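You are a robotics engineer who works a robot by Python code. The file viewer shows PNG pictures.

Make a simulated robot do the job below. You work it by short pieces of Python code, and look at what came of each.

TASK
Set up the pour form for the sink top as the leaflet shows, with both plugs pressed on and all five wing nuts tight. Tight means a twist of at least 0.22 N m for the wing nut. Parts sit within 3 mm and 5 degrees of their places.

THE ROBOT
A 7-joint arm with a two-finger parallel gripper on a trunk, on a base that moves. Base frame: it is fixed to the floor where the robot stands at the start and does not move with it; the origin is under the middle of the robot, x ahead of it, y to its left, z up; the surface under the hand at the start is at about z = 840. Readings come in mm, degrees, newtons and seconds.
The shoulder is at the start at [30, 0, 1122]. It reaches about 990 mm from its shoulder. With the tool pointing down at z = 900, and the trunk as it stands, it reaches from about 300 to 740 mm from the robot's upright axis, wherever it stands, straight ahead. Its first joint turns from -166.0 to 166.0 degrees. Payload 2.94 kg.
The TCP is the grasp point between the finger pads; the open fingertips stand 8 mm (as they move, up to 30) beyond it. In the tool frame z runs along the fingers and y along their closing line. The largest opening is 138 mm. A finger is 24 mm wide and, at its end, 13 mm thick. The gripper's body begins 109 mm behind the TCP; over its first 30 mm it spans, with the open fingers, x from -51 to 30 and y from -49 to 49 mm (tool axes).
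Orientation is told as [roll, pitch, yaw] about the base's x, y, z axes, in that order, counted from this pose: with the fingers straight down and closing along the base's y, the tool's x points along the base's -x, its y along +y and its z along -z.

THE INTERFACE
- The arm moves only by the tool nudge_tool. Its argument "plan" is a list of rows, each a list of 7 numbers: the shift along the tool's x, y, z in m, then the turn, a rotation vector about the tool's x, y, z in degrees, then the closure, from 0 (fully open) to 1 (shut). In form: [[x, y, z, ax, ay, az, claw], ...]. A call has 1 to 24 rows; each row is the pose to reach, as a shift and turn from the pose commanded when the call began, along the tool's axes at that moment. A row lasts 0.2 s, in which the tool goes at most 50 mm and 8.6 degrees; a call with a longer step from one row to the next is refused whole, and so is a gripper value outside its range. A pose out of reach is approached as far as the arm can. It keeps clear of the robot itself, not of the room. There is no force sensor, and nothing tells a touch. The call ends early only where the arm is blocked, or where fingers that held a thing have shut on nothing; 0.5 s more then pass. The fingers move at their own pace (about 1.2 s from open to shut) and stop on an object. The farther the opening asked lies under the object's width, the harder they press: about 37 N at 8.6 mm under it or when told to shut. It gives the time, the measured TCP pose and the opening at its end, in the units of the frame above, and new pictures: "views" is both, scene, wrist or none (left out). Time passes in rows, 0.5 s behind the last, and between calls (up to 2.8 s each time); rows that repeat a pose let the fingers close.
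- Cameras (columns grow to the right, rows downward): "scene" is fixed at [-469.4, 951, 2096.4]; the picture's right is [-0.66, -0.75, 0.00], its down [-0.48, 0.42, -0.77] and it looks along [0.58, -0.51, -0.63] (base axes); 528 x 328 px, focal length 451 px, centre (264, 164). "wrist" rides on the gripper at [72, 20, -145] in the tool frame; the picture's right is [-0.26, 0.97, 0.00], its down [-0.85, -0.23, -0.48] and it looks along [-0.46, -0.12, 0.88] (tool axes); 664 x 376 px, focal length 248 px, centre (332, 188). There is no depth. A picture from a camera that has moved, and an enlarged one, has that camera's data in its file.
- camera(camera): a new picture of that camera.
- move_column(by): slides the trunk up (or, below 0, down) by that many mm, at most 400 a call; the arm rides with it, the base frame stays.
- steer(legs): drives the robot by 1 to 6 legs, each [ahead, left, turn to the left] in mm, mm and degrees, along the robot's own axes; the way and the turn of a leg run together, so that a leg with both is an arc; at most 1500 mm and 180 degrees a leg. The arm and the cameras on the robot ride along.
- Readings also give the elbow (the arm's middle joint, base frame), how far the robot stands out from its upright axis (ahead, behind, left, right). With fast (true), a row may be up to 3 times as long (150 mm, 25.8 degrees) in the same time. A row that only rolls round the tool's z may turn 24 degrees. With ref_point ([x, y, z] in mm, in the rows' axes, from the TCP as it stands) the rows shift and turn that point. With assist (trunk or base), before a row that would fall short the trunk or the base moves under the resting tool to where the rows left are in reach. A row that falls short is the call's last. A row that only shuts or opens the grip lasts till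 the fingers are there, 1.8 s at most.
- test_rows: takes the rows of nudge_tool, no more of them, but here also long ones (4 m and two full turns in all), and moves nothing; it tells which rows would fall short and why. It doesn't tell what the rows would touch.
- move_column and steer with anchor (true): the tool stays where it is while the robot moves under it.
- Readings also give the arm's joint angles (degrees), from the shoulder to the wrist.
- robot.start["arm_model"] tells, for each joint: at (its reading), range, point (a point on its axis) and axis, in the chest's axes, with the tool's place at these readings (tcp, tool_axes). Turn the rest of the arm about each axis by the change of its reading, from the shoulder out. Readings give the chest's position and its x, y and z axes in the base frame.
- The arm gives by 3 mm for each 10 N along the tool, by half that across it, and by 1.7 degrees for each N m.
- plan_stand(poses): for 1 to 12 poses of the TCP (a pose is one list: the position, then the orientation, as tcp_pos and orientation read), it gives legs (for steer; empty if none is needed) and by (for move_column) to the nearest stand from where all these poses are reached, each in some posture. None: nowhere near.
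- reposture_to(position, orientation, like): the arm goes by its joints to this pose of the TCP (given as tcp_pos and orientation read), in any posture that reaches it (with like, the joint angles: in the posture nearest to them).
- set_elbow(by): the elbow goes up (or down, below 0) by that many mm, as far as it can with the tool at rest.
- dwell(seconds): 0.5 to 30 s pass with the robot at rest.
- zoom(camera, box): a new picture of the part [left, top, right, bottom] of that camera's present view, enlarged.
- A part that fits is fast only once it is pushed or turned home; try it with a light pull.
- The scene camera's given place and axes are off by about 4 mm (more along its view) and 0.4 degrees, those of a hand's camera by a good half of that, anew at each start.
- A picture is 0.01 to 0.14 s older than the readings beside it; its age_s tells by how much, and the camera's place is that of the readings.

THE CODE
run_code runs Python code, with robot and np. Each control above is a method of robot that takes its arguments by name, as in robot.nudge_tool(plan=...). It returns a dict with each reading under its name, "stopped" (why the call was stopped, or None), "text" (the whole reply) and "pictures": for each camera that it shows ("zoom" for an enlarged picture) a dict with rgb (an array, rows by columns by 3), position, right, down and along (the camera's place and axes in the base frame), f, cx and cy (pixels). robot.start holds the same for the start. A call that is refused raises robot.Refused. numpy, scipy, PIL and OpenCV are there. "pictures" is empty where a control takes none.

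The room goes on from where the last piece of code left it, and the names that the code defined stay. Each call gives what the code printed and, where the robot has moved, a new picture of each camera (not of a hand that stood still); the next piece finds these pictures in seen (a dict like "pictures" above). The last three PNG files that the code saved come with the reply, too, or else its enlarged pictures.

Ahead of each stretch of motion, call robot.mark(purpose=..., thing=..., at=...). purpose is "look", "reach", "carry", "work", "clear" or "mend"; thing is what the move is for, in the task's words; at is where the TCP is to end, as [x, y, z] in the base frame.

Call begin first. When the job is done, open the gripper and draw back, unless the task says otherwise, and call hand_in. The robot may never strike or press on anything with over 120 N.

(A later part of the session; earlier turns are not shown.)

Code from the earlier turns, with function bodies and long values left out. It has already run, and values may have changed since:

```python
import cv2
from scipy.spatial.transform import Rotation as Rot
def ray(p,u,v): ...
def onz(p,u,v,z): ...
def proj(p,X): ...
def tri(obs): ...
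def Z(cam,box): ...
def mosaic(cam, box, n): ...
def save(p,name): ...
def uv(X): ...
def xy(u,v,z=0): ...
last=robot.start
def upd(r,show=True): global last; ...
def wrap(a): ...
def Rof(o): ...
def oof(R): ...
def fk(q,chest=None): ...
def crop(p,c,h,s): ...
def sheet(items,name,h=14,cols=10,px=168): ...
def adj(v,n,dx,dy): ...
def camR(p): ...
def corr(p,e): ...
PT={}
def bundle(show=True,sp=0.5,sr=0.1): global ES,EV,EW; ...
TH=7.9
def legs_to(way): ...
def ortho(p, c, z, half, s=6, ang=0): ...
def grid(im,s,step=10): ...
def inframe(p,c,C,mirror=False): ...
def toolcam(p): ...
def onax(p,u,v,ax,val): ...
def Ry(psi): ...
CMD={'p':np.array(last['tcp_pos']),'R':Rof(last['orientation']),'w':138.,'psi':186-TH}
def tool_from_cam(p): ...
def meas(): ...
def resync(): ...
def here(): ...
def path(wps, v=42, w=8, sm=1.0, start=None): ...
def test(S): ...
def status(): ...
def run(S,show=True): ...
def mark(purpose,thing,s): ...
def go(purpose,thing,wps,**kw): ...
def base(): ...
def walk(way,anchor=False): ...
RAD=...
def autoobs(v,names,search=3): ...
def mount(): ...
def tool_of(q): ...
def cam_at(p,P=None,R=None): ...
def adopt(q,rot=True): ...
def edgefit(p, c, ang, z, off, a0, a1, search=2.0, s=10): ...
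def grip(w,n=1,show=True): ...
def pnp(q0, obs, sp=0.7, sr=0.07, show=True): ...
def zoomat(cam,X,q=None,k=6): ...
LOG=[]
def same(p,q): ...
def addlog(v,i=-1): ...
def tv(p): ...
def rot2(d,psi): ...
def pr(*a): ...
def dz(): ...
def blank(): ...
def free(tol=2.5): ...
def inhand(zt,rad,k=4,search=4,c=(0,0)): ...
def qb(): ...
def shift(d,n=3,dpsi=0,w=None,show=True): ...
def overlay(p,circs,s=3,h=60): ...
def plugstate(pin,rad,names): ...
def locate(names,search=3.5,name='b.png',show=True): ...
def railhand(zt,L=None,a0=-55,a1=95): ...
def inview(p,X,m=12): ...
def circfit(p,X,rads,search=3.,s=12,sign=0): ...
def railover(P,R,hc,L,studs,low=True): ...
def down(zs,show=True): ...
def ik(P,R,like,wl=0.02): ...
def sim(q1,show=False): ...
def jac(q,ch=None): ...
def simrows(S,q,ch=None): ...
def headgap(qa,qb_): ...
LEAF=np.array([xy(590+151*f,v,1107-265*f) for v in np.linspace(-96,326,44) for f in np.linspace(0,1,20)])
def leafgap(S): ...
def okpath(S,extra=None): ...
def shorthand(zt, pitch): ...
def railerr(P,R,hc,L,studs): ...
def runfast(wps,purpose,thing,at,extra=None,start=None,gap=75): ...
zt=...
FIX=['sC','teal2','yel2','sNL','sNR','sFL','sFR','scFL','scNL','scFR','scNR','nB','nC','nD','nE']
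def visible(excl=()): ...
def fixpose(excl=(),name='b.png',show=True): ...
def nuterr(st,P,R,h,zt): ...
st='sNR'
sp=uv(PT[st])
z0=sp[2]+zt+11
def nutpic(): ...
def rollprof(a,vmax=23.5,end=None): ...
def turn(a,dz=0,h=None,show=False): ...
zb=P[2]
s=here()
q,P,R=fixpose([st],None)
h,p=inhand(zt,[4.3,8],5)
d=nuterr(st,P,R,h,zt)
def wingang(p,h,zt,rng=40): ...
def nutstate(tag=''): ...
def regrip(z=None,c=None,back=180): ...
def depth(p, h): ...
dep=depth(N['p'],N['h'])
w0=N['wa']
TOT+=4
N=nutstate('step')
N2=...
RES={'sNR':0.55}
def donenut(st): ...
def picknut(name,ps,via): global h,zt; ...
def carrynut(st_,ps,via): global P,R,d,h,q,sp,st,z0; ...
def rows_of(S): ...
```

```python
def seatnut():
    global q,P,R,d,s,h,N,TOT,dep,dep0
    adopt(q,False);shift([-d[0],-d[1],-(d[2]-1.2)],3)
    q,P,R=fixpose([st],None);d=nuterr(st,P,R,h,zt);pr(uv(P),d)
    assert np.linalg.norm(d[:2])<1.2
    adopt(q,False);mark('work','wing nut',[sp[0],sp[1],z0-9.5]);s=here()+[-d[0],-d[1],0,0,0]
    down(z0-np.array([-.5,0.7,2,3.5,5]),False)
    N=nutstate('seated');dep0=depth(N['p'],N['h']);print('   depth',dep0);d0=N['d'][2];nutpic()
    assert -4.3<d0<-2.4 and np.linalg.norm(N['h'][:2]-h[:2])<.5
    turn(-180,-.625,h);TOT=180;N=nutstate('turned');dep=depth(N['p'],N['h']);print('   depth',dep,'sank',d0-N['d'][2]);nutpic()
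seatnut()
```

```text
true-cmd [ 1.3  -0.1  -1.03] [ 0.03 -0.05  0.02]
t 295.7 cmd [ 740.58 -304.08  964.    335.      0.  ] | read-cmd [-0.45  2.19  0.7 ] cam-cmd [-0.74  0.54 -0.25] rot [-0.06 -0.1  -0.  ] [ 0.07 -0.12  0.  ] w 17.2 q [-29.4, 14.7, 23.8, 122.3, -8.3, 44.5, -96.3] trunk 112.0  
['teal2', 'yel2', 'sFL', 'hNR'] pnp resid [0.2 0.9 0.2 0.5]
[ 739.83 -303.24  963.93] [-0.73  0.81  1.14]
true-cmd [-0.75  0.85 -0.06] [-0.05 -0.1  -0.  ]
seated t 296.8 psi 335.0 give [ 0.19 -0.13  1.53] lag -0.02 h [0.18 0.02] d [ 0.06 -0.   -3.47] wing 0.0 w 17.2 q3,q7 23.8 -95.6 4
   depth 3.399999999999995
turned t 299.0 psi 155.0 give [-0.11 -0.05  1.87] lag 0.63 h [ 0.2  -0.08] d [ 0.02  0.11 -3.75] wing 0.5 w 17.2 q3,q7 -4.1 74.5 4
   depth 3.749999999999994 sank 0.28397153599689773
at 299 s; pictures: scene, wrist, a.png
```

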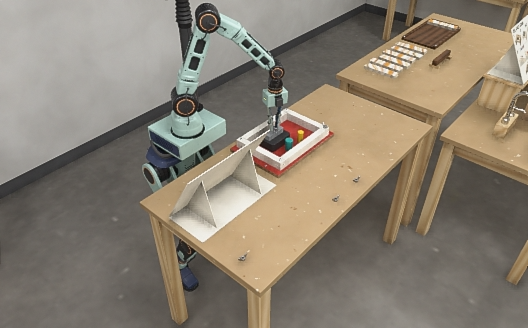

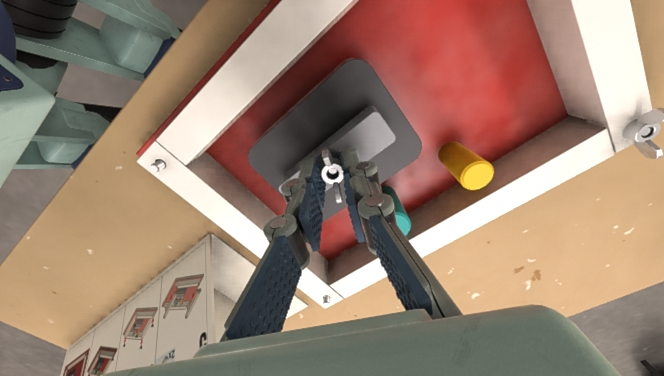

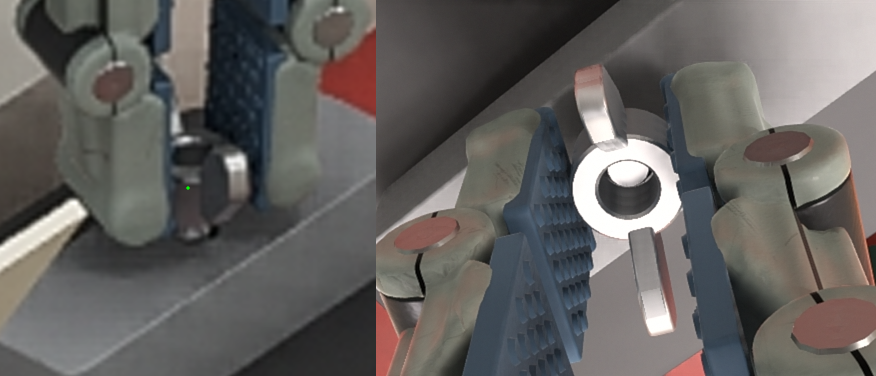

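```python
def pullcheck():
    global zb,N
    zb=N['P'][2];s=here();run([[s[0],s[1],z,s[3],0] for z in (zb-.3,zb+1.3)],False);N2=nutstate('pull');print('   rose',N2['P'][2]-zb)
    return N2['P'][2]-zb<0.35
def rundown(n=9,stop=8.45):
    global N,TOT,dep,HIST
    HIST=[(TOT,dep,N['lag'],N['wa'])];s=here();c=uv(N['P'])[:2]+rot2(N['h'][:2],s[3])
    for i in range(n):
        if i==0: regrip(zb,c)
        else: regrip()
        turn(-180,-.625);TOT+=180;N=nutstate('turned');dep=depth(N['p'],N['h']);HIST.append((TOT,dep,N['lag'],N['wa']))
        est=np.median([a[1]-a[0]/288 for a in HIST])+TOT/288;print('   total',TOT,'depth',round(dep,2),'est',round(est,2))
        if est>stop or abs(N['wa'])>7 or np.linalg.norm(N['P']-CMD['p'])>2.2:break
    nutpic()
if pullcheck(): rundown()
```

```text
pull t 299.5 psi 155.0 give [-0.06  0.04 -1.29] lag 0.48 h [ 0.2  -0.07] d [ 0.08  0.2  -3.74] wing 0.5 w 17.2 q3,q7 -4.1 74.6 4
   rose 0.013281249364354153
turned t 305.5 psi 155.0 give [-0.65  0.44  0.5 ] lag 0.24 h [-1.06  0.03] d [ 0.26  0.03 -3.88] wing 0.5 w 17.2 q3,q7 -6.1 74.1 4
   total 360 depth 4.5 est 4.44
turned t 311.5 psi 155.0 give [-0.26  0.    0.7 ] lag 0.01 h [-0.63  0.09] d [ 0.28 -0.18 -4.31] wing 0.25 w 17.2 q3,q7 -4.4 74.9 3
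   total 540 depth 5.2 est 5.12
turned t 317.4 psi 155.0 give [-0.53  0.25  0.54] lag 0.36 h [-0.92  0.03] d [ 0.19 -0.12 -5.09] wing 0.0 w 17.2 q3,q7 -6.3 74.3 4
   total 720 depth 5.85 est 5.79
turned t 323.3 psi 155.0 give [-0.73  0.47  0.73] lag 0.19 h [-1.26  0.06] d [ 0.36 -0.11 -5.52] wing -0.5 w 17.2 q3,q7 -5.1 74.4 4
   total 900 depth 6.55 est 6.45
turned t 329.2 psi 155.0 give [-0.32  0.3   0.96] lag 0.06 h [-0.89  0.09] d [ 0.42 -0.19 -5.92] wing -0.5 w 17.2 q3,q7 -6.9 73.8 4
   total 1080 depth 7.15 est 7.09
turned t 335.1 psi 155.0 give [-0.41  0.26  0.65] lag 0.08 h [-0.83  0.07] d [ 0.33 -0.1  -6.86] wing -0.75 w 17.2 q3,q7 -5.0 74.3 3
   total 1260 depth 7.75 est 7.72
turned t 341.3 psi 155.0 give [-0.29  0.27  1.12] lag 0.03 h [-0.89  0.09] d [ 0.42 -0.22 -7.01] wing -1.0 w 17.2 q3,q7 -7.4 73.7 4
   total 1440 depth 8.2 est 8.34
turned t 347.3 psi 155.0 give [-0.22  0.03  0.13] lag 0.18 h [-0.3  -0.01] d [ 0.06  0.02 -8.62] wing -0.75 w 17.2 q3,q7 -6.0 74.1 3
   total 1620 depth 8.8 est 8.95
at 347 s; pictures: scene, wrist, a.png
```

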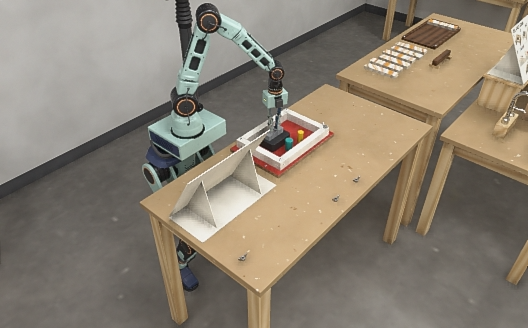

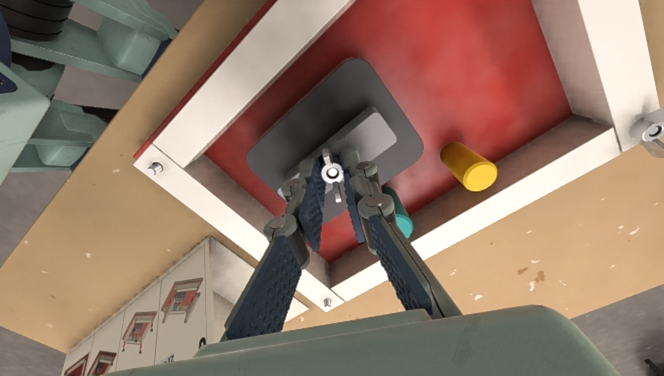

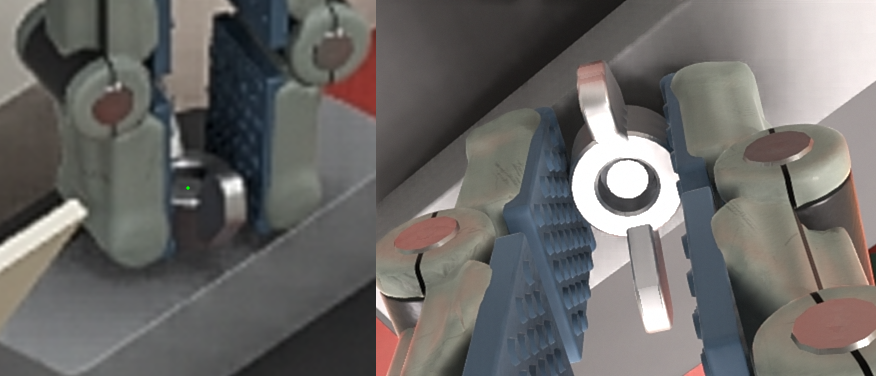

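```python
def nutang(N): return CMD['psi']+N['lag']+N['wa']
def seatup(first,pmin,maxtot=2100):
    # turn until the hub slips in the pads
    global N,TOT,w0
    w0=N['wa'];a=first
    while TOT<maxtot:
        if CMD['psi']-a<pmin: regrip()
        turn(-a,-a/288*.9);TOT+=a;N=nutstate('step');print('   total',TOT,'nut angle',round(nutang(N),1));a=35
        if N['wa']-w0>4:break
    nutpic()
def tighten(extra=13):
    global N,TOT,N2
    a0=nutang(N);todo=max(0,26-N['wa'])
    for a in ([todo+extra-5,5] if N['wa']<23.5 else [4]):
        turn(-a);TOT+=a;N=nutstate('tight');print('   nut turned',round(a0-nutang(N),1),'read lag',round(wrap(last['orientation'][2]-TH-CMD['psi']),2))
    nutpic()
regrip();seatup(110,135)
```

```text
step t 352.6 psi 225.0 give [-0.24 -0.14  0.93] lag 0.29 h [-0.9   0.13] d [ 0.36  0.36 -8.17] wing -2.5 w 17.2 q3,q7 6.0 8.1 3
   total 1730 nut angle 222.8
step t 353.5 psi 190.0 give [-0.34 -0.07  0.85] lag -0.02 h [-0.85  0.13] d [ 0.37 -0.06 -8.36] wing -1.75 w 17.2 q3,q7 0.6 41.6 2
   total 1765 nut angle 188.2
step t 354.4 psi 155.0 give [-0.48  0.2   0.67] lag 0.12 h [-0.87  0.09] d [ 0.17 -0.22 -8.65] wing -1.25 w 17.2 q3,q7 -4.8 74.6 3
   total 1800 nut angle 153.9
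step t 359.1 psi 300.0 give [ 0.46 -0.54  0.53] lag 0.45 h [-1.01  0.11] d [-0.08  0.41 -8.89] wing 25.0 w 16.1 q3,q7 19.4 -62.0 4
   total 1835 nut angle 325.5
at 359 s; pictures: scene, wrist, a.png
```

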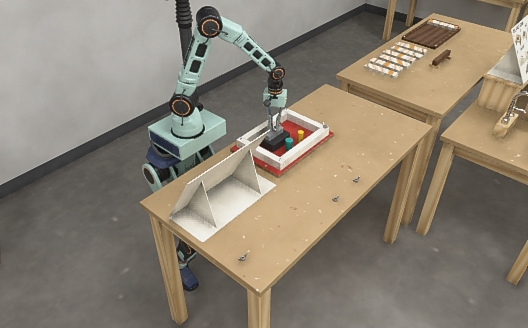

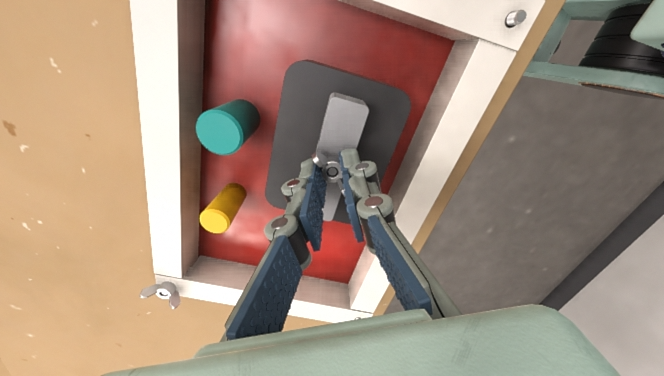

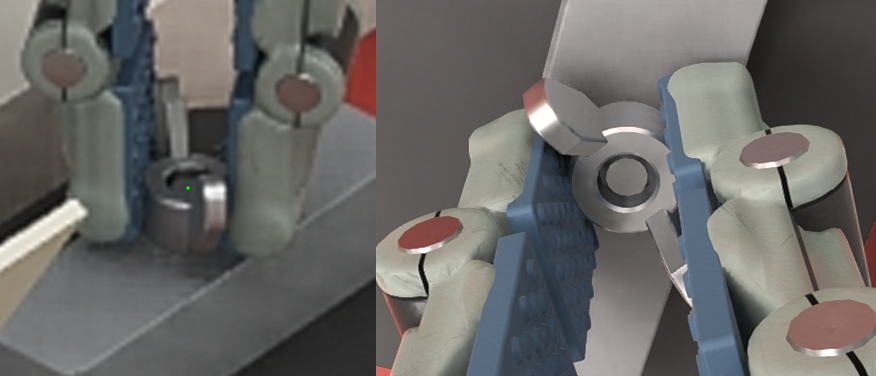

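```python
def finish(base_,steps=(9,5,4,4),need=0.85):
    global N,TOT,N2
    a0=nutang(N)
    for i,a in enumerate(steps):
        a=a+(max(0,25-N['wa']) if i==0 else 0)
        turn(-a);TOT+=a;N=nutstate('tight');rl=wrap(last['orientation'][2]-TH-CMD['psi']);q7=last['joint angles'][6];print('   nut turned',round(a0-nutang(N),1),'read lag',round(rl,2))
        if (N['lag']-base_>need and a0-nutang(N)>10) or N['lag']-base_>1.4 or last['grip_width']>19:break
    else: print('NOT CONFIRMED');nutpic();return
    mark('clear','wing nut',here()+[0,0,50,0,0]);grip(40,show=False);N2=nutstate('open')
    print('   spring-back',round(N['lag']-N2['lag'],2),round(rl-wrap(last['orientation'][2]-TH-CMD['psi']),2),round(last['joint angles'][6]-q7,2),'depth',round(depth(N2['p'],N2['h']),2),'nut angle',round(nutang(N2),1));RES[st]=round((N['lag']-N2['lag'])/1.7,2);nutpic()
finish(0.12)
```

```text
tight t 359.6 psi 291.0 give [ 0.37 -0.22  0.99] lag 0.64 h [-0.88  0.13] d [ 0.06  0.67 -8.44] wing 26.5 w 16.1 q3,q7 18.0 -53.7 2
   nut turned 7.3 read lag 0.6
tight t 360.1 psi 286.0 give [ 0.12 -0.65  0.34] lag 1.15 h [-0.86  0.12] d [-0.12  0.28 -9.08] wing 27.0 w 16.1 q3,q7 14.4 -50.5 1
   nut turned 11.3 read lag 1.2
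open t 360.9 psi 286.0 give [ 0.34 -0.38  0.82] lag 0.09 h [-0.98  0.11] d [ 0.05  0.62 -8.6 ] wing 28.0 w 39.9 q3,q7 14.3 -49.6 1
   spring-back 1.06 1.1 0.9 depth 9.45 nut angle 314.1
at 361 s; pictures: scene, wrist, a.png
```

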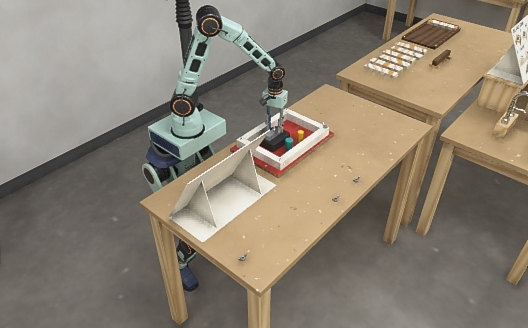

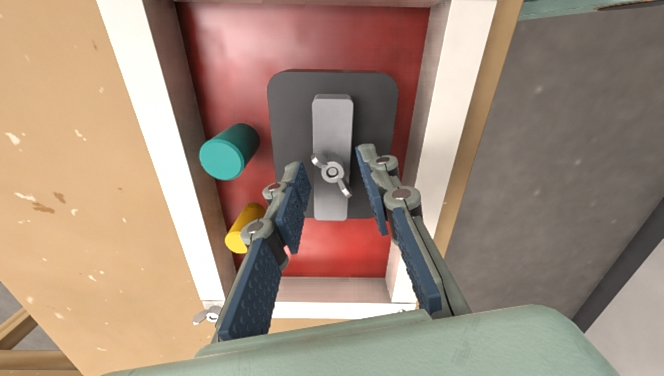

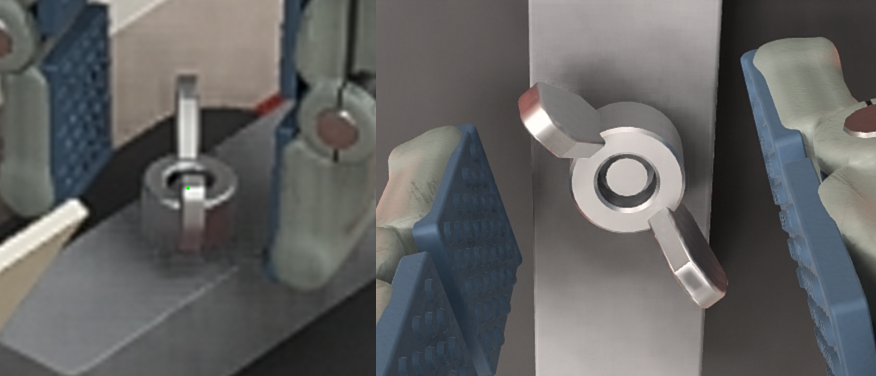

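```python
donenut('sC')
picknut('nE',266.3,[(730,-304,1015,None,36,22),(560,-270,1010,275,None,35),(430,-160,1000,266.3,None,35),(387,270,985,266.3,None,36)])
carrynut('sFR',358,[(None,None,900,None,None,14),(390,260,975,None,None,25),(440,-190,1000,280,None,36),(620,-400,1020,315,None,36)])
```

```text
leaflet gap arm axis 112 hand axis 119 q end [  25.   61.   -1.   56.    1.   63. -112.]
test: every row is in reach
t 368.7 cmd [388.18 282.29 903.   266.3   36.  ] | read-cmd [-1.72 -1.54  2.7 ] cam-cmd [-2.83 -2.21  3.62] rot [-0.03 -0.06  0.15] [ 0.11 -0.09  0.1 ] w 37.3 q [26.0, 58.5, 0.8, 54.2, -0.7, 67.5, -111.5] trunk 112.0  
['nE'] pnp resid [0.2]
true-cmd [-2.21 -1.93  3.44] [-0.01 -0.07  0.16]
wing 0.0
t 370.2 cmd [388.18 282.29 870.   266.46  36.  ] | read-cmd [-0.23 -0.24  0.4 ] cam-cmd [ 0.08 -0.04 -0.33] rot [ 0.03  0.06 -0.01] [ 0.11 -0.09 -0.06] w 37.0 q [26.3, 60.9, 0.9, 55.7, -0.9, 63.5, -111.7] trunk 112.0  
['nE'] pnp resid [0.1]
[388.5  282.08 869.72] [ -0.06   0.03 -93.55] [ 0.18 -0.31 18.62]
t 371.2 cmd [388.18 282.29 870.   266.46   0.  ] | read-cmd [ 0.67  1.15 -1.6 ] cam-cmd [ 0.06 -0.27 -1.65] rot [-0.02  0.11 -0.  ] [ 0.1   0.01 -0.06] w 17.2 q [26.3, 60.8, 0.9, 56.0, -0.9, 63.2, -111.7] trunk 112.0  
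[  0.38  -0.19 -18.62]
41
leaflet gap arm axis 113 hand axis 152 q end [-52.  39.  29.  94. -22.  53. -88.]
test: every row is in reach
t 380.3 cmd [ 830.36 -508.98  945.88  358.      0.  ] | read-cmd [ 1.3   1.66 -3.48] cam-cmd [ 0.65  0.57 -3.89] rot [-0.16 -0.05 -0.01] [0. 0. 0.] w 17.2 q [-52.5, 37.0, 28.9, 93.8, -20.9, 54.7, -89.2] trunk 112.0  
['scFR'] pnp resid [0.1]
[ 831.49 -508.33  942.03] [-0.16 -0.05 -2.01] [  0.44  -0.2  -18.62] [1.2  0.57 4.15]
test: every row is in reach
at 380 s; pictures: scene, wrist, b.png, a.png
```

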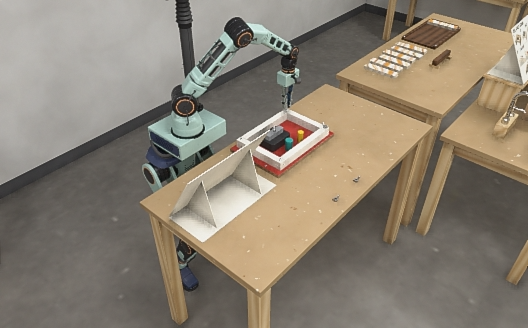

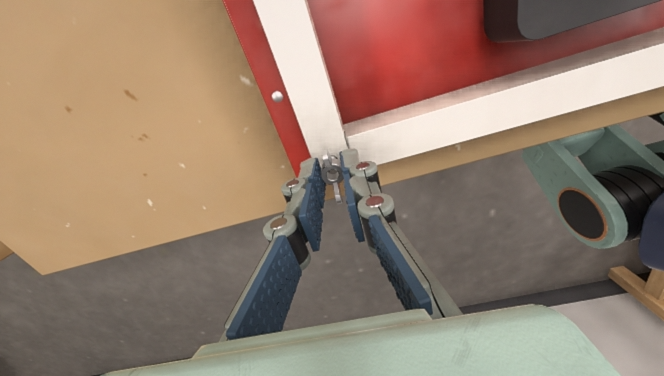

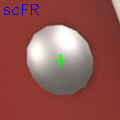

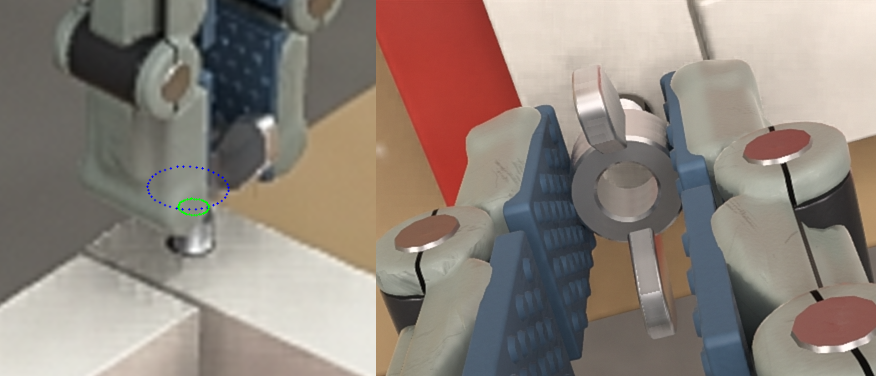

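```python
zt=17.5;z0=sp[2]+zt+11;h,p=inhand(zt,[4.3,8],5);d=nuterr(st,P,R,h,zt);pr(h,d)
def seatnut():
    global q,P,R,d,s,h,N,TOT,dep,dep0
    adopt(q,False);shift([-d[0],-d[1],-(d[2]-1.6)],3)
    q,P,R=fixpose([st],None);d=nuterr(st,P,R,h,zt);pr(uv(P),d)
    assert np.linalg.norm(d[:2])<1.3
    adopt(q,False);mark('work','wing nut',[sp[0],sp[1],z0-9.5]);s=here()+[-d[0],-d[1],0,0,0]
    down(z0-np.array([-.8,0.5,2,3.5,5]),False)
    N=nutstate('seated');dep0=depth(N['p'],N['h']);print('   depth',dep0);d0=N['d'][2];nutpic()
    assert -4.9<d0<-2 and 2.7<dep0<4.1 and np.linalg.norm(N['h'][:2]-h[:2])<.5
    turn(-180,-.625,h);TOT=180;N=nutstate('turned');dep=depth(N['p'],N['h']);print('   depth',dep,'sank',d0-N['d'][2]);nutpic()
seatnut()
```

```text
[ -0.06  -0.05 -17.5 ] [0.71 0.73 5.26]
true-cmd [ 1.12  0.65 -3.85] [-0.15 -0.06 -0.01]
t 381.0 cmd [ 830.78 -509.06  938.37  358.      0.  ] | read-cmd [-0.41  1.11  0.73] cam-cmd [-0.09 -0.69  0.79] rot [-0.1  -0.1   0.07] [0. 0. 0.] w 17.2 q [-52.5, 37.4, 28.8, 93.7, -21.1, 54.3, -89.1] trunk 112.0  
['scFR'] pnp resid [0.2]
[ 830.64 -508.84  938.95] [-0.11  0.26  2.18]
true-cmd [-0.13  0.22  0.58] [-0.07 -0.1   0.07]
seated t 382.2 psi 358.0 give [0.12 0.02 2.57] lag -0.05 h [-0.17  0.  ] d [-0.03  0.07 -2.43] wing 0.25 w 17.2 q3,q7 28.6 -88.8 1
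   depth 3.2999999999999954
turned t 384.4 psi 178.0 give [-0.7  -0.85  1.97] lag 0.03 h [-0.19 -0.07] d [-0.51 -0.69 -3.66] wing 1.25 w 17.2 q3,q7 -13.3 67.8 1
   depth 4.299999999999992 sank 1.2289729236312041
at 384 s; pictures: scene, wrist, a.png
```

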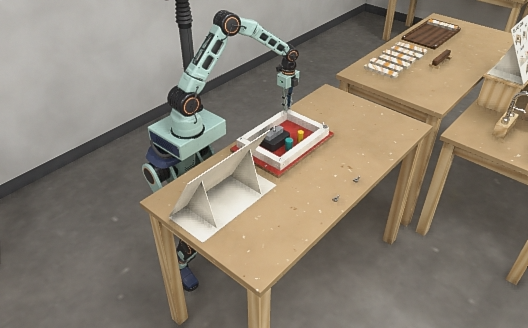

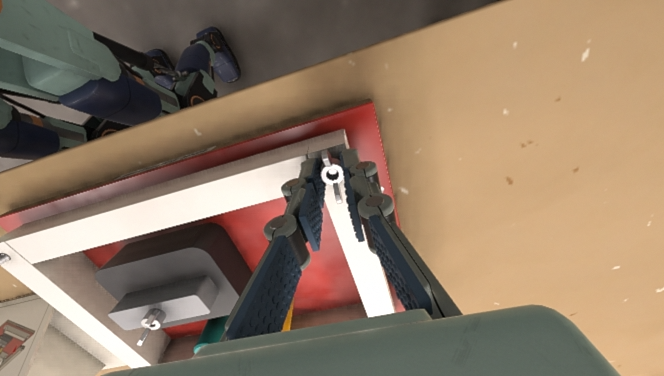

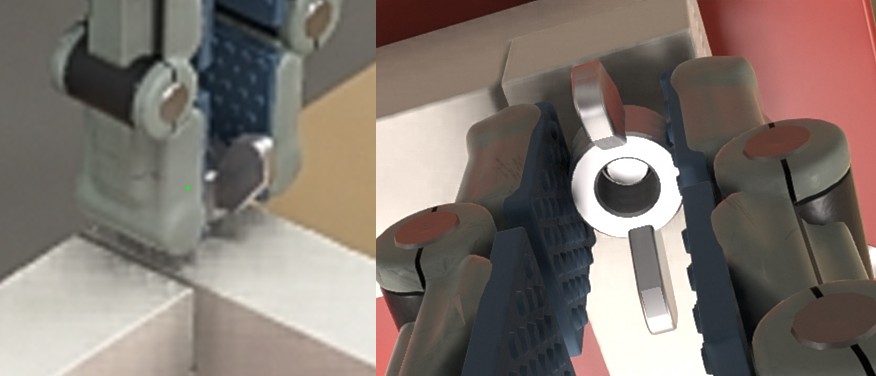

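```python
def pullcheck(zs=None):
    global zb,N
    zb=N['P'][2] if zs is None else zs;s=here();run([[s[0],s[1],z,s[3],0] for z in (zb-.3,zb+1.3)],False);N2=nutstate('pull');d2=depth(N2['p'],N2['h']);print('   rose',N2['P'][2]-zb,'depth',d2)
    return d2>dep-.4
def rundown(z,n=9,stop=8.45):
    global N,TOT,dep,HIST
    HIST=[(TOT,dep,N['lag'],N['wa'])];s=here();c=s[:2]+rot2(h[:2],s[3])
    for i in range(n):
        if i==0: regrip(z,c)
        else: regrip()
        turn(-180,-.625);TOT+=180;N=nutstate('turned');dep=depth(N['p'],N['h']);HIST.append((TOT,dep,N['lag'],N['wa']))
        est=np.median([a[1]-a[0]/288 for a in HIST])+TOT/288;print('   total',TOT,'depth',round(dep,2),'est',round(est,2))
        assert abs(N['wa'])<7 and np.linalg.norm(N['P']-CMD['p'])<3 and abs(N['h'][0])<2.2 and abs(est-dep)<1
        if est>stop or TOT>=1620:break
    nutpic()
if pullcheck(z0-3.9):
    zt=19.2;rundown(zb+1.7)
    regrip();seatup(145,135)
```

```text
pull t 384.8 psi 178.0 give [-0.11 -0.42 -1.1 ] lag -0.03 h [-0.2  -0.07] d [ 0.08 -0.28 -3.7 ] wing 1.25 w 17.2 q3,q7 -13.3 67.9 1
   rose 0.20355053663706713 depth 2.0
at 385 s; pictures: scene, wrist, 1689_zoom.png, 1691_zoom.png
```

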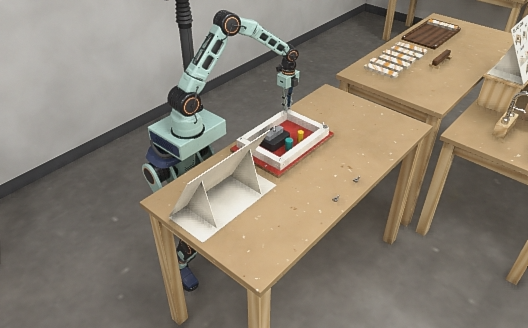

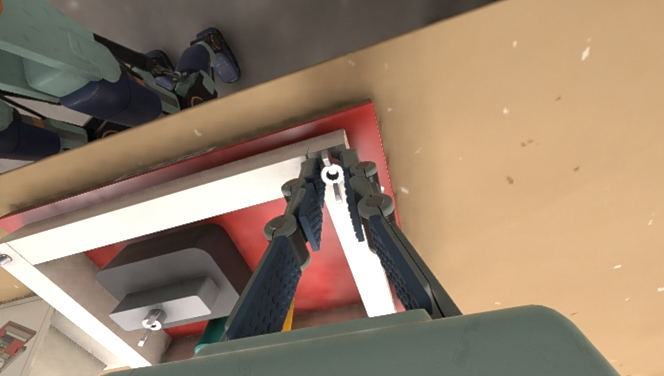

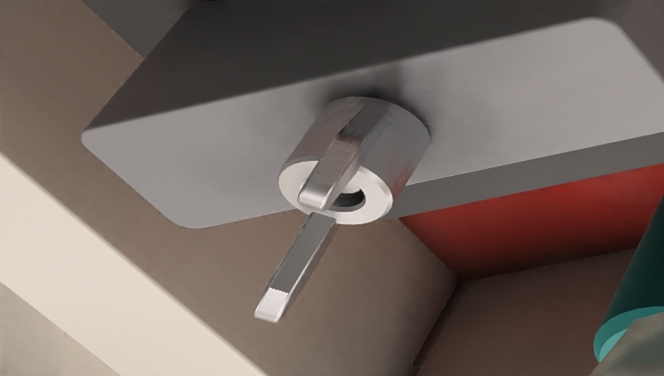

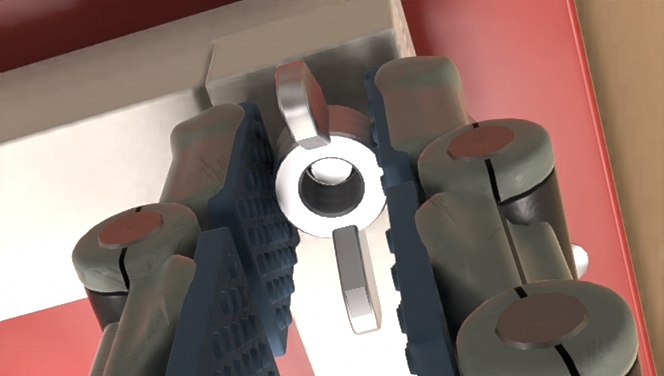

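```python
def pullcheck(zs=None):
    global zb,N
    zb=N['P'][2] if zs is None else zs;s=here();run([[s[0],s[1],z,s[3],0] for z in (zb-.3,zb+1.3)],False);N2=nutstate('pull');print('   rose',N2['P'][2]-N['P'][2],'depth',depth(N2['p'],N2['h']));nutpic()
    return N2['P'][2]-N['P'][2]<0.4
def rundown(z,n=9,stop=8.45):
    global N,TOT,dep,HIST
    HIST=[(TOT,dep,N['lag'],N['wa']),(0,3.35,N['lag'],0)];s=here();c=s[:2]+rot2(h[:2],s[3]);bad=0
    for i in range(n):
        if i==0: regrip(z,c)
        else: regrip()
        turn(-180,-.625);TOT+=180;N=nutstate('turned');dep=depth(N['p'],N['h']);HIST.append((TOT,dep,N['lag'],N['wa']))
        est=np.median([a[1]-a[0]/288 for a in HIST])+TOT/288;print('   total',TOT,'depth',round(dep,2),'est',round(est,2));bad=bad+1 if abs(est-dep)>.8 else 0
        assert abs(N['wa'])<7 and np.linalg.norm(N['P']-CMD['p'])<3 and abs(N['h'][0])<2.2 and bad<2
        if est>stop or TOT>=1620:break
    nutpic()
zt=19.2;rundown(zb+1.7)
regrip();seatup(145,135)
```

```text
turned t 390.9 psi 178.0 give [ 0.78 -1.1  -0.61] lag -0.40 h [ 0.58 -0.18] d [ 0.04 -0.74 -5.13] wing 1.75 w 17.2 q3,q7 -13.5 68.6 1
   total 360 depth 4.55 est 4.6
turned t 397.1 psi 178.0 give [ 0.02 -0.11 -1.28] lag -0.23 h [ 0.65 -0.19] d [-0.65  0.22 -6.43] wing 1.5 w 17.2 q3,q7 -13.8 67.9 1
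   total 540 depth 5.3 est 5.26
turned t 403.1 psi 178.0 give [-0.2  -0.16 -1.18] lag -0.30 h [ 0.21 -0.23] d [-0.42  0.28 -6.96] wing 1.0 w 17.2 q3,q7 -12.8 68.7 1
   total 720 depth 5.95 est 5.92
turned t 409.4 psi 178.0 give [ 0.69 -1.26  0.04] lag -0.05 h [ 0.45 -0.17] d [ 0.21 -0.93 -6.36] wing 1.0 w 17.2 q3,q7 -14.5 67.6 1
   total 900 depth 6.6 est 6.56
turned t 415.3 psi 178.0 give [ 0.26 -0.41 -0.56] lag -0.21 h [ 0.8  -0.15] d [-0.58 -0.11 -7.58] wing 0.75 w 17.2 q3,q7 -13.0 68.3 1
   total 1080 depth 7.2 est 7.2
turned t 421.3 psi 178.0 give [-0.09  0.17 -1.08] lag -0.01 h [ 0.58 -0.19] d [-0.63  0.49 -8.73] wing 0.75 w 17.2 q3,q7 -13.0 68.0 1
   total 1260 depth 7.85 est 7.82
turned t 427.2 psi 178.0 give [-0.28 -0.49 -0.87] lag -0.14 h [ 0.8  -0.14] d [-1.09 -0.13 -9.14] wing 0.5 w 17.2 q3,q7 -13.7 67.9 1
   total 1440 depth 8.25 est 8.45
turned t 433.2 psi 178.0 give [-0.56  0.37 -1.07] lag -0.03 h [ 0.76 -0.11] d [-1.19  0.7  -9.97] wing 0.0 w 17.2 q3,q7 -13.3 67.7 1
   total 1620 depth 8.75 est 9.06
step t 438.9 psi 213.0 give [-0.44 -0.14 -0.44] lag 0.02 h [ 0.1  -0.08] d [-0.64 -0.06 -9.8 ] wing -2.0 w 17.2 q3,q7 -5.9 37.0 2
   total 1765 nut angle 211.0
step t 440.0 psi 178.0 give [ 0.31 -0.85 -0.28] lag 0.06 h [ 0.64 -0.43] d [-0.36 -0.23 -9.74] wing -0.25 w 17.2 q3,q7 -13.5 67.8 1
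   total 1800 nut angle 177.8
step t 440.9 psi 143.0 give [-0.26  0.1   0.39] lag 0.25 h [-0.17 -0.84] d [ 0.51  0.8  -9.18] wing 23.25 w 15.9 q3,q7 -20.9 98.0 2
   total 1835 nut angle 166.5
at 441 s; pictures: scene, wrist, a.png
```

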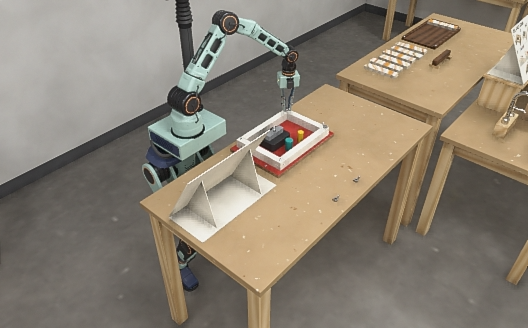

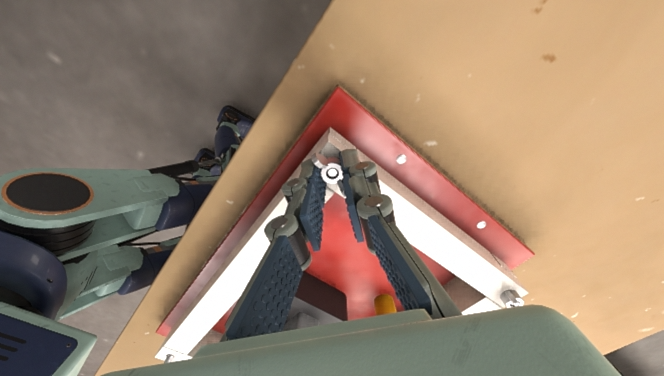

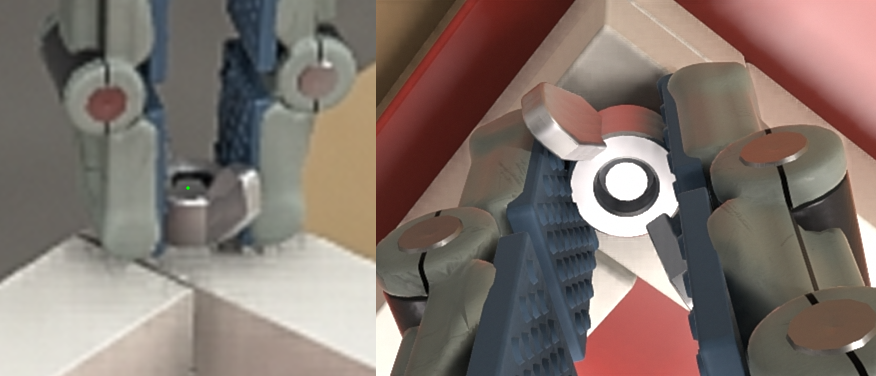

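```python
finish(-0.1,steps=(13,4,4))
```

```text
tight t 441.8 psi 128.2 give [-0.45  0.33 -0.37] lag 0.88 h [-0.15 -0.12] d [-0.3   0.44 -9.95] wing 27.75 w 15.9 q3,q7 -25.4 110.1 3
   nut turned 9.6 read lag 0.85
tight t 442.4 psi 124.2 give [-0.36  0.35 -0.71] lag 1.16 h [-0.12 -0.13] d [ -0.26   0.46 -10.28] wing 28.25 w 15.9 q3,q7 -26.2 113.3 3
   nut turned 12.8 read lag 1.25
open t 443.1 psi 124.2 give [-0.38  0.41 -0.54] lag 0.15 h [-0.16 -0.11] d [ -0.25   0.46 -10.11] wing 29.25 w 39.6 q3,q7 -26.4 114.1 3
   spring-back 1.01 1.1 0.8 depth 9.45 nut angle 153.6
at 443 s; pictures: scene, wrist, a.png
```

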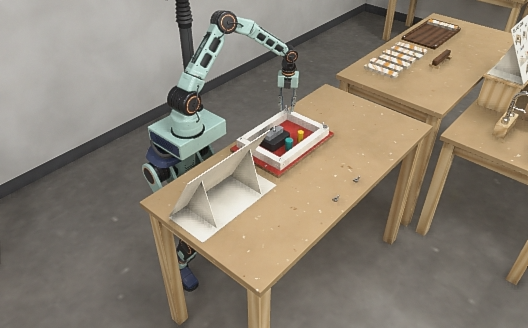

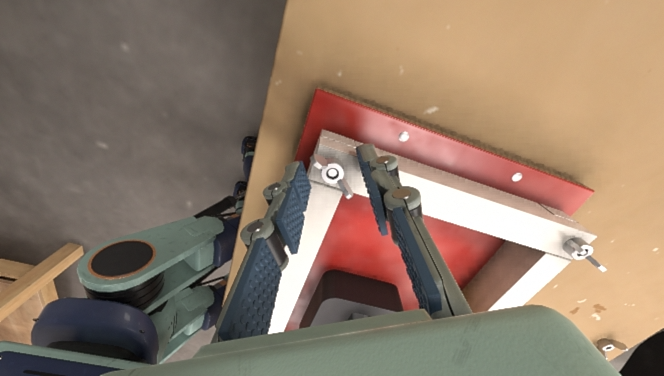

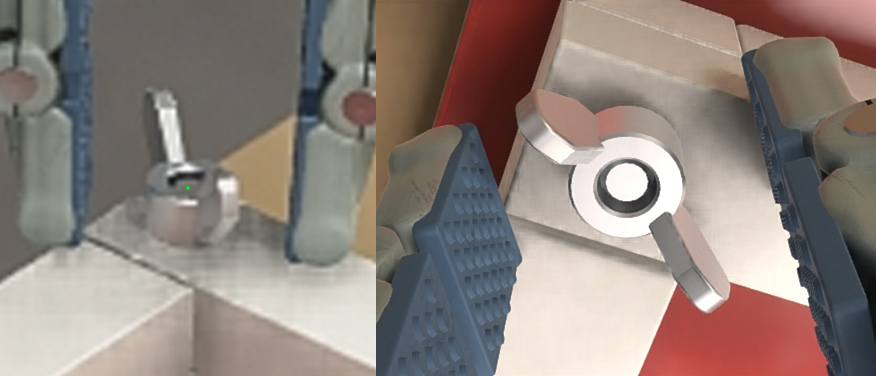

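```python
donenut('sFR')
P,R=N2['P'],N2['R'];zs=zoomat('scene',P+[0,0,150],k=4.5);im=cv2.resize(zs['rgb'],None,fx=2,fy=2)
for z_ in (-109,-170):
    cv2.polylines(im,[(proj(zs,[P+R@[x,y,z_] for x,y in [(30,49),(30,-49),(-30,-49),(-30,49)]])*2).astype(np.int32)],True,(0,0,255),1)
cv2.polylines(im,[(proj(zs,[P+R@[115*np.cos(t),115*np.sin(t),-160] for t in np.linspace(0,6.28,50)])*2).astype(np.int32)],True,(255,255,0),1)
save(im,'c.png')
picknut('nC',263.7,[(815,-505,1000,None,36,22),(560,-400,1000,205,None,35),(370,-225,965,250,None,35)])
```

```text
leaflet gap arm axis 96 hand axis 194 q end [-16.  70.  -3.  38.   2.  72. -69.]
test: every row is in reach
t 450.3 cmd [ 312.66 -183.5   903.    263.7    36.  ] | read-cmd [-0.85  1.21  2.  ] cam-cmd [-1.05 -0.98  0.81] rot [0.28 0.23 0.03] [0.3  0.01 0.  ] w 37.2 q [-15.4, 67.6, -1.2, 36.2, 0.8, 76.1, -68.8] trunk 112.0  
['nC'] pnp resid [0.1]
true-cmd [-0.68 -0.75  0.67] [0.29 0.22 0.03]
wing 0.0
t 452.1 cmd [ 312.66 -183.5   870.    263.73   36.  ] | read-cmd [0.96 1.16 0.2 ] cam-cmd [-0.2  -0.44 -0.39] rot [-0.06 -0.21 -0.05] [ 0.01 -0.3   0.07] w 37.2 q [-15.1, 69.7, -0.9, 37.6, 1.0, 72.9, -69.1] trunk 112.0  
['nC'] pnp resid [0.1]
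[ 312.99 -183.9   869.5 ] [  0.22  -0.06 -96.31] [ 0.39 -0.45 18.4 ]
t 452.9 cmd [ 312.66 -183.5   870.    263.73    0.  ] | read-cmd [0.86 1.17 0.3 ] cam-cmd [-0.22 -0.46 -0.28] rot [-0.06 -0.2  -0.05] [ 0.01 -0.2   0.07] w 17.1 q [-15.1, 69.7, -0.9, 37.6, 1.0, 72.9, -69.1] trunk 112.0  
[ -0.44   0.14 -18.4 ]
at 453 s; pictures: scene, wrist, c.png, b.png, a.png
```

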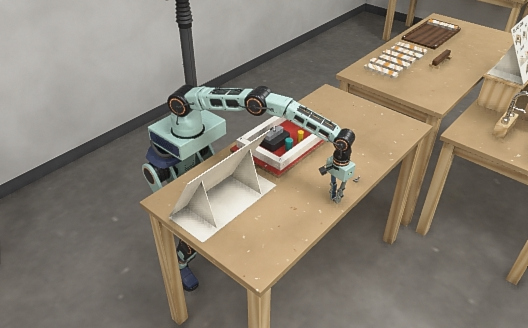

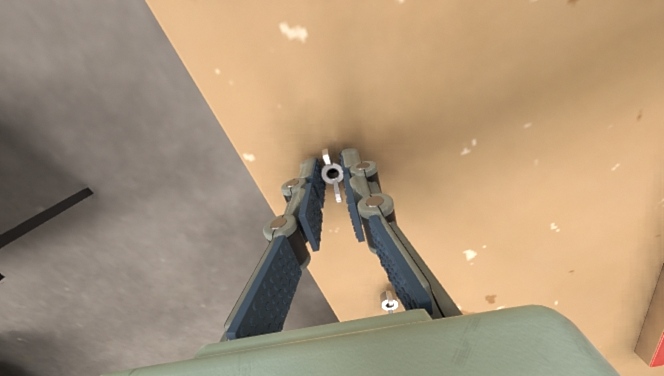

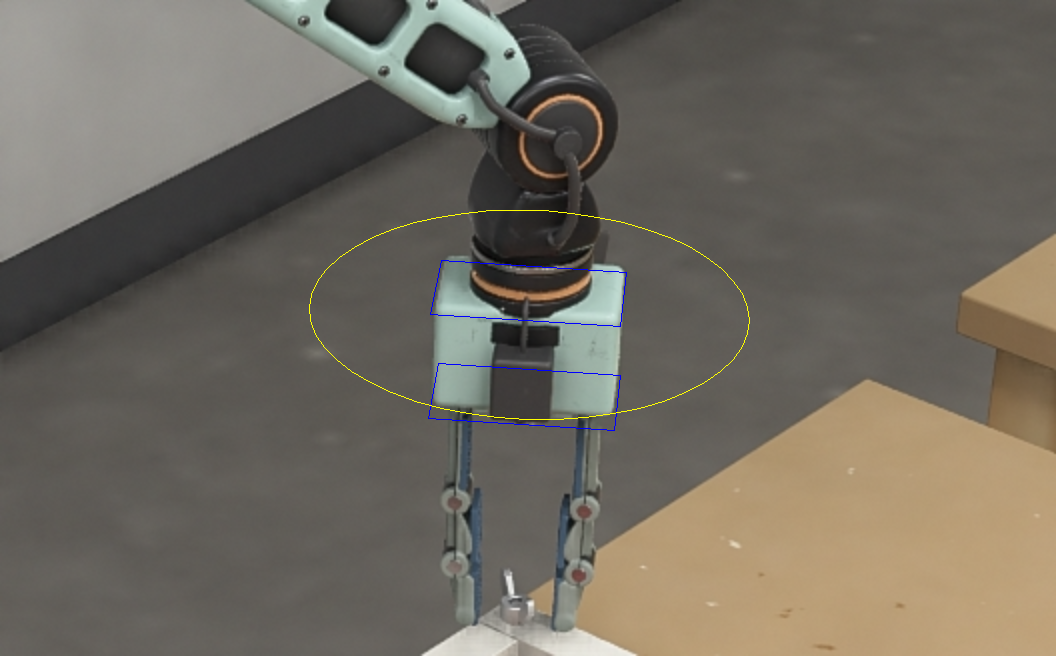

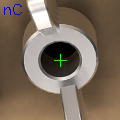

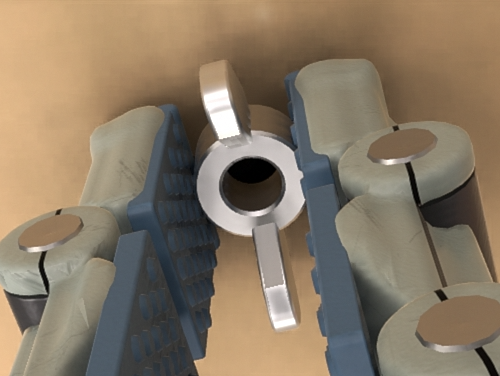

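```python
carrynut('sNL',222,[(None,None,898,None,None,14),(345,-195,955,240,None,25),(470,-215,985,205,None,30)])
test([[sp[0],sp[1],z0-8,222-a,0] for a in (0,60,120,180,120,60,0)])
save(cv2.resize(zoomat('scene',P+[0,0,110],k=4.5)['rgb'],None,fx=1.3,fy=1.3),'c.png')
```

```text
21
leaflet gap arm axis 97 hand axis 71 q end [-33.  22. -10. 117.   6.  41. -22.]
test: every row is in reach
Traceback (most recent call last):
  File "code98", line 2, in <module>
    carrynut('sNL',222,[(None,None,898,None,None,14),(345,-195,955,240,None,25),(470,-215,985,205,None,30)])
    ~~~~~~~~^^^^^^^^^^^^^^^^^^^^^^^^^^^^^^^^^^^^^^^^^^^^^^^^^^^^^^^^^^^^^^^^^^^^^^^^^^^^^^^^^^^^^^^^^^^^^^^^
  File "code86", line 6, in carrynut
    assert okpath(S,[[tg[0],tg[1],z0-10,ps,0]])
           ~~~~~~^^^^^^^^^^^^^^^^^^^^^^^^^^^^^^
AssertionError
at 453 s; pictures: scene, wrist
```

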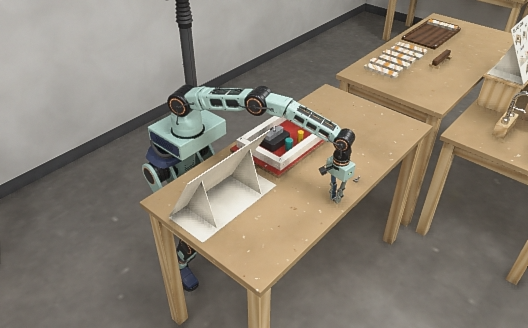

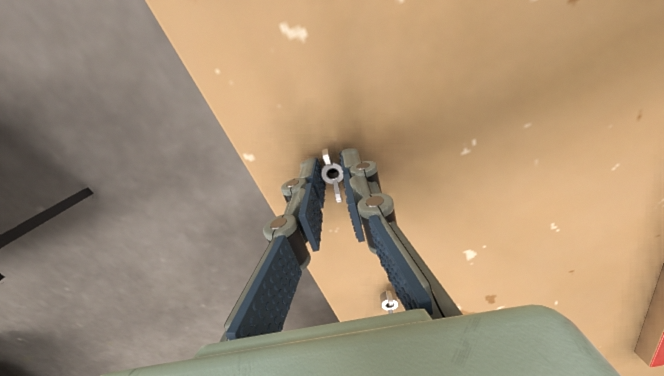

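```python
HAND=[(x,y,z_,2) for x in (-30,0,30) for y in (-49,-25,0,25,49) for z_ in (-109,-130,-150,-175)]+[(-55,y,z_,2) for y in (-18,18) for z_ in (-120,-160)]+[(83,22,-160,32),(55,15,-160,18),(0,0,-200,38),(0,0,-235,45),(0,0,-272,58)]+[(0,y,z_,18) for y in (-42,42) for z_ in (-50,-10)]
HAND=np.array(HAND,float)
def handgap(S): return min((np.linalg.norm((xy(*s[:3])+HAND[:,:3]@Ry(s[3]).T)[:,None]-LEAF,axis=2).min(1)-HAND[:,3]).min() for s in S)
def okpath(S,extra=None):
    S2=S if extra is None else np.vstack([S,extra]);ga,_=leafgap(S2);gh=handgap(S2);print('hand surface gap',round(gh));return 'every row' in test(S2)['text'] and ga>75 and gh>20
print([round(handgap([[601,-179,z_,a]])) for z_ in (936,927) for a in range(222,20,-20)])
carrynut('sNL',222,[(None,None,898,None,None,14),(345,-195,955,240,None,25),(470,-215,985,205,None,30)])
test([[sp[0],sp[1],z0-8,222-a,0] for a in (0,60,120,180,120,60,0)])
save(cv2.resize(zoomat('scene',P+[0,0,110],k=4.5)['rgb'],None,fx=1.3,fy=1.3),'c.png')
```

```text
[25, 25, 32, 26, 25, 27, 25, 25, 26, 25, 25, 25, 25, 31, 26, 24, 28, 25, 26, 26, 25, 25]
21
leaflet gap arm axis 97 hand axis 71 q end [-33.  22. -10. 117.   6.  41. -22.]
hand surface gap 24
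test: every row is in reach
t 457.4 cmd [ 600.48 -179.31  945.68  222.      0.  ] | read-cmd [0.52 1.02 1.22] cam-cmd [-1.46 -0.38  0.08] rot [-0.04 -0.06 -0.02] [0. 0. 0.] w 17.1 q [-33.2, 20.1, -10.1, 116.7, 5.2, 43.7, -21.9] trunk 112.0  
['teal2', 'yel2', 'scNL', 'hNR', 'hC'] pnp resid [0.5 2.  0.2 1.1 0.4]
[ 600.53 -179.43  946.25] [   0.09    0.08 -138.08] [ -0.46   0.16 -18.4 ] [ 0.13 -0.12  8.57]
test: every row is in reach
test: every row is in reach
at 457 s; pictures: scene, wrist, b.png, a.png, c.png
```

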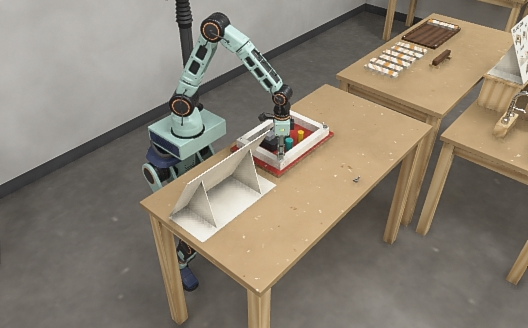

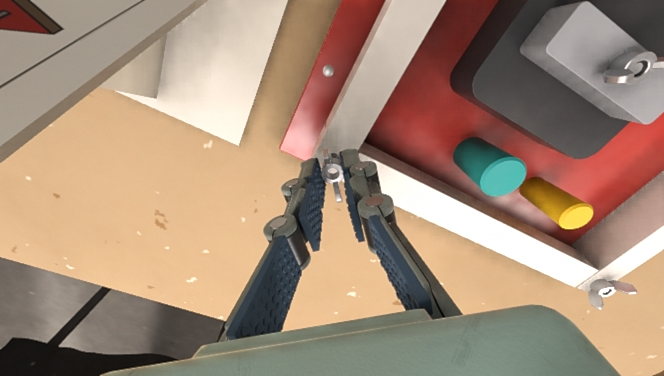

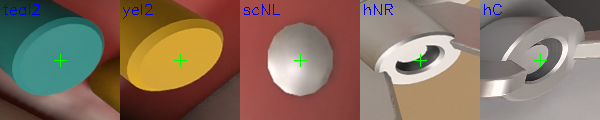

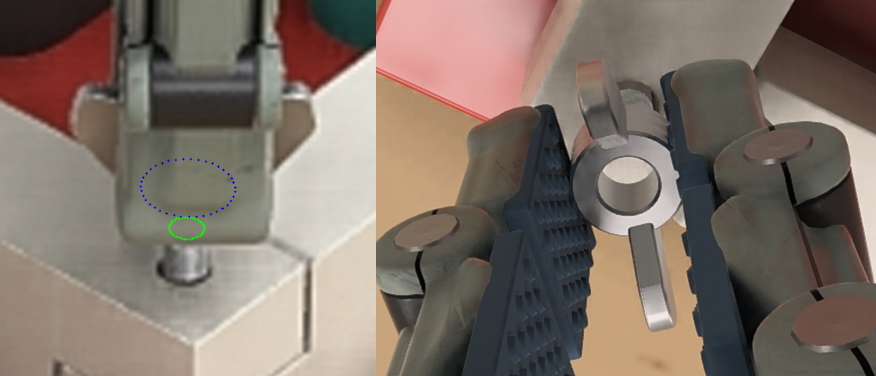

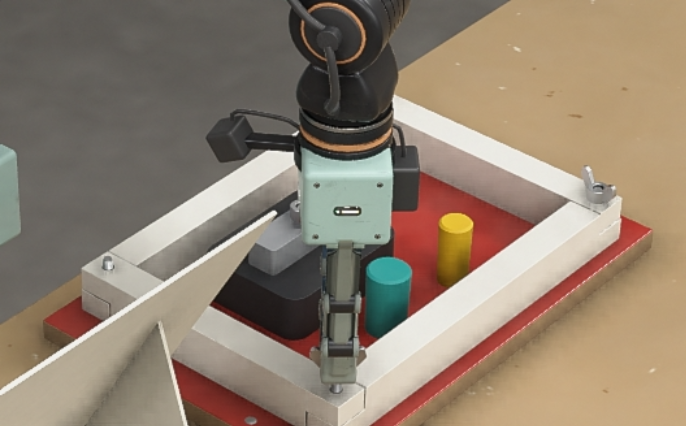

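```python
seatnut();held=pullcheck();print(held)
```

```text
true-cmd [ 0.04 -0.12  0.57] [ 0.01 -0.12 -0.08]
t 458.3 cmd [ 600.39 -179.31  939.28  222.      0.  ] | read-cmd [-0.15  1.42  0.92] cam-cmd [-0.21  0.43  0.31] rot [ 0.   -0.01 -0.08] [ 0.   0.  -0.1] w 17.1 q [-33.0, 20.9, -10.0, 116.9, 5.4, 42.7, -22.0] trunk 112.0  
['teal2', 'yel2', 'scNL', 'hNR'] pnp resid [0.6 2.2 0.3 1. ]
[ 600.06 -179.62  939.69] [-0.37 -0.29  2.01]
true-cmd [-0.33 -0.3   0.41] [ 0.02 -0.04 -0.17]
seated t 459.4 psi 222.0 give [ 0.65 -0.12  2.66] lag -0.17 h [-0.48  0.14] d [ 0.69 -0.14 -2.34] wing -0.5 w 17.1 q3,q7 -9.8 -22.2 4
   depth 4.649999999999991
Traceback (most recent call last):
  File "code100", line 2, in <module>
    seatnut();held=pullcheck();print(held)
    ~~~~~~~^^
  File "code93", line 11, in seatnut
    assert -4.9<d0<-2 and 2.7<dep0<4.1 and np.linalg.norm(N['h'][:2]-h[:2])<.5
           ^^^^^^^^^^^^^^^^^^^^^^^^^^^^^^^^^^^^^^^^^^^^^^^^^^^^^^^^^^^^^^^^^^^
AssertionError
at 459 s; pictures: scene, wrist, a.png
```

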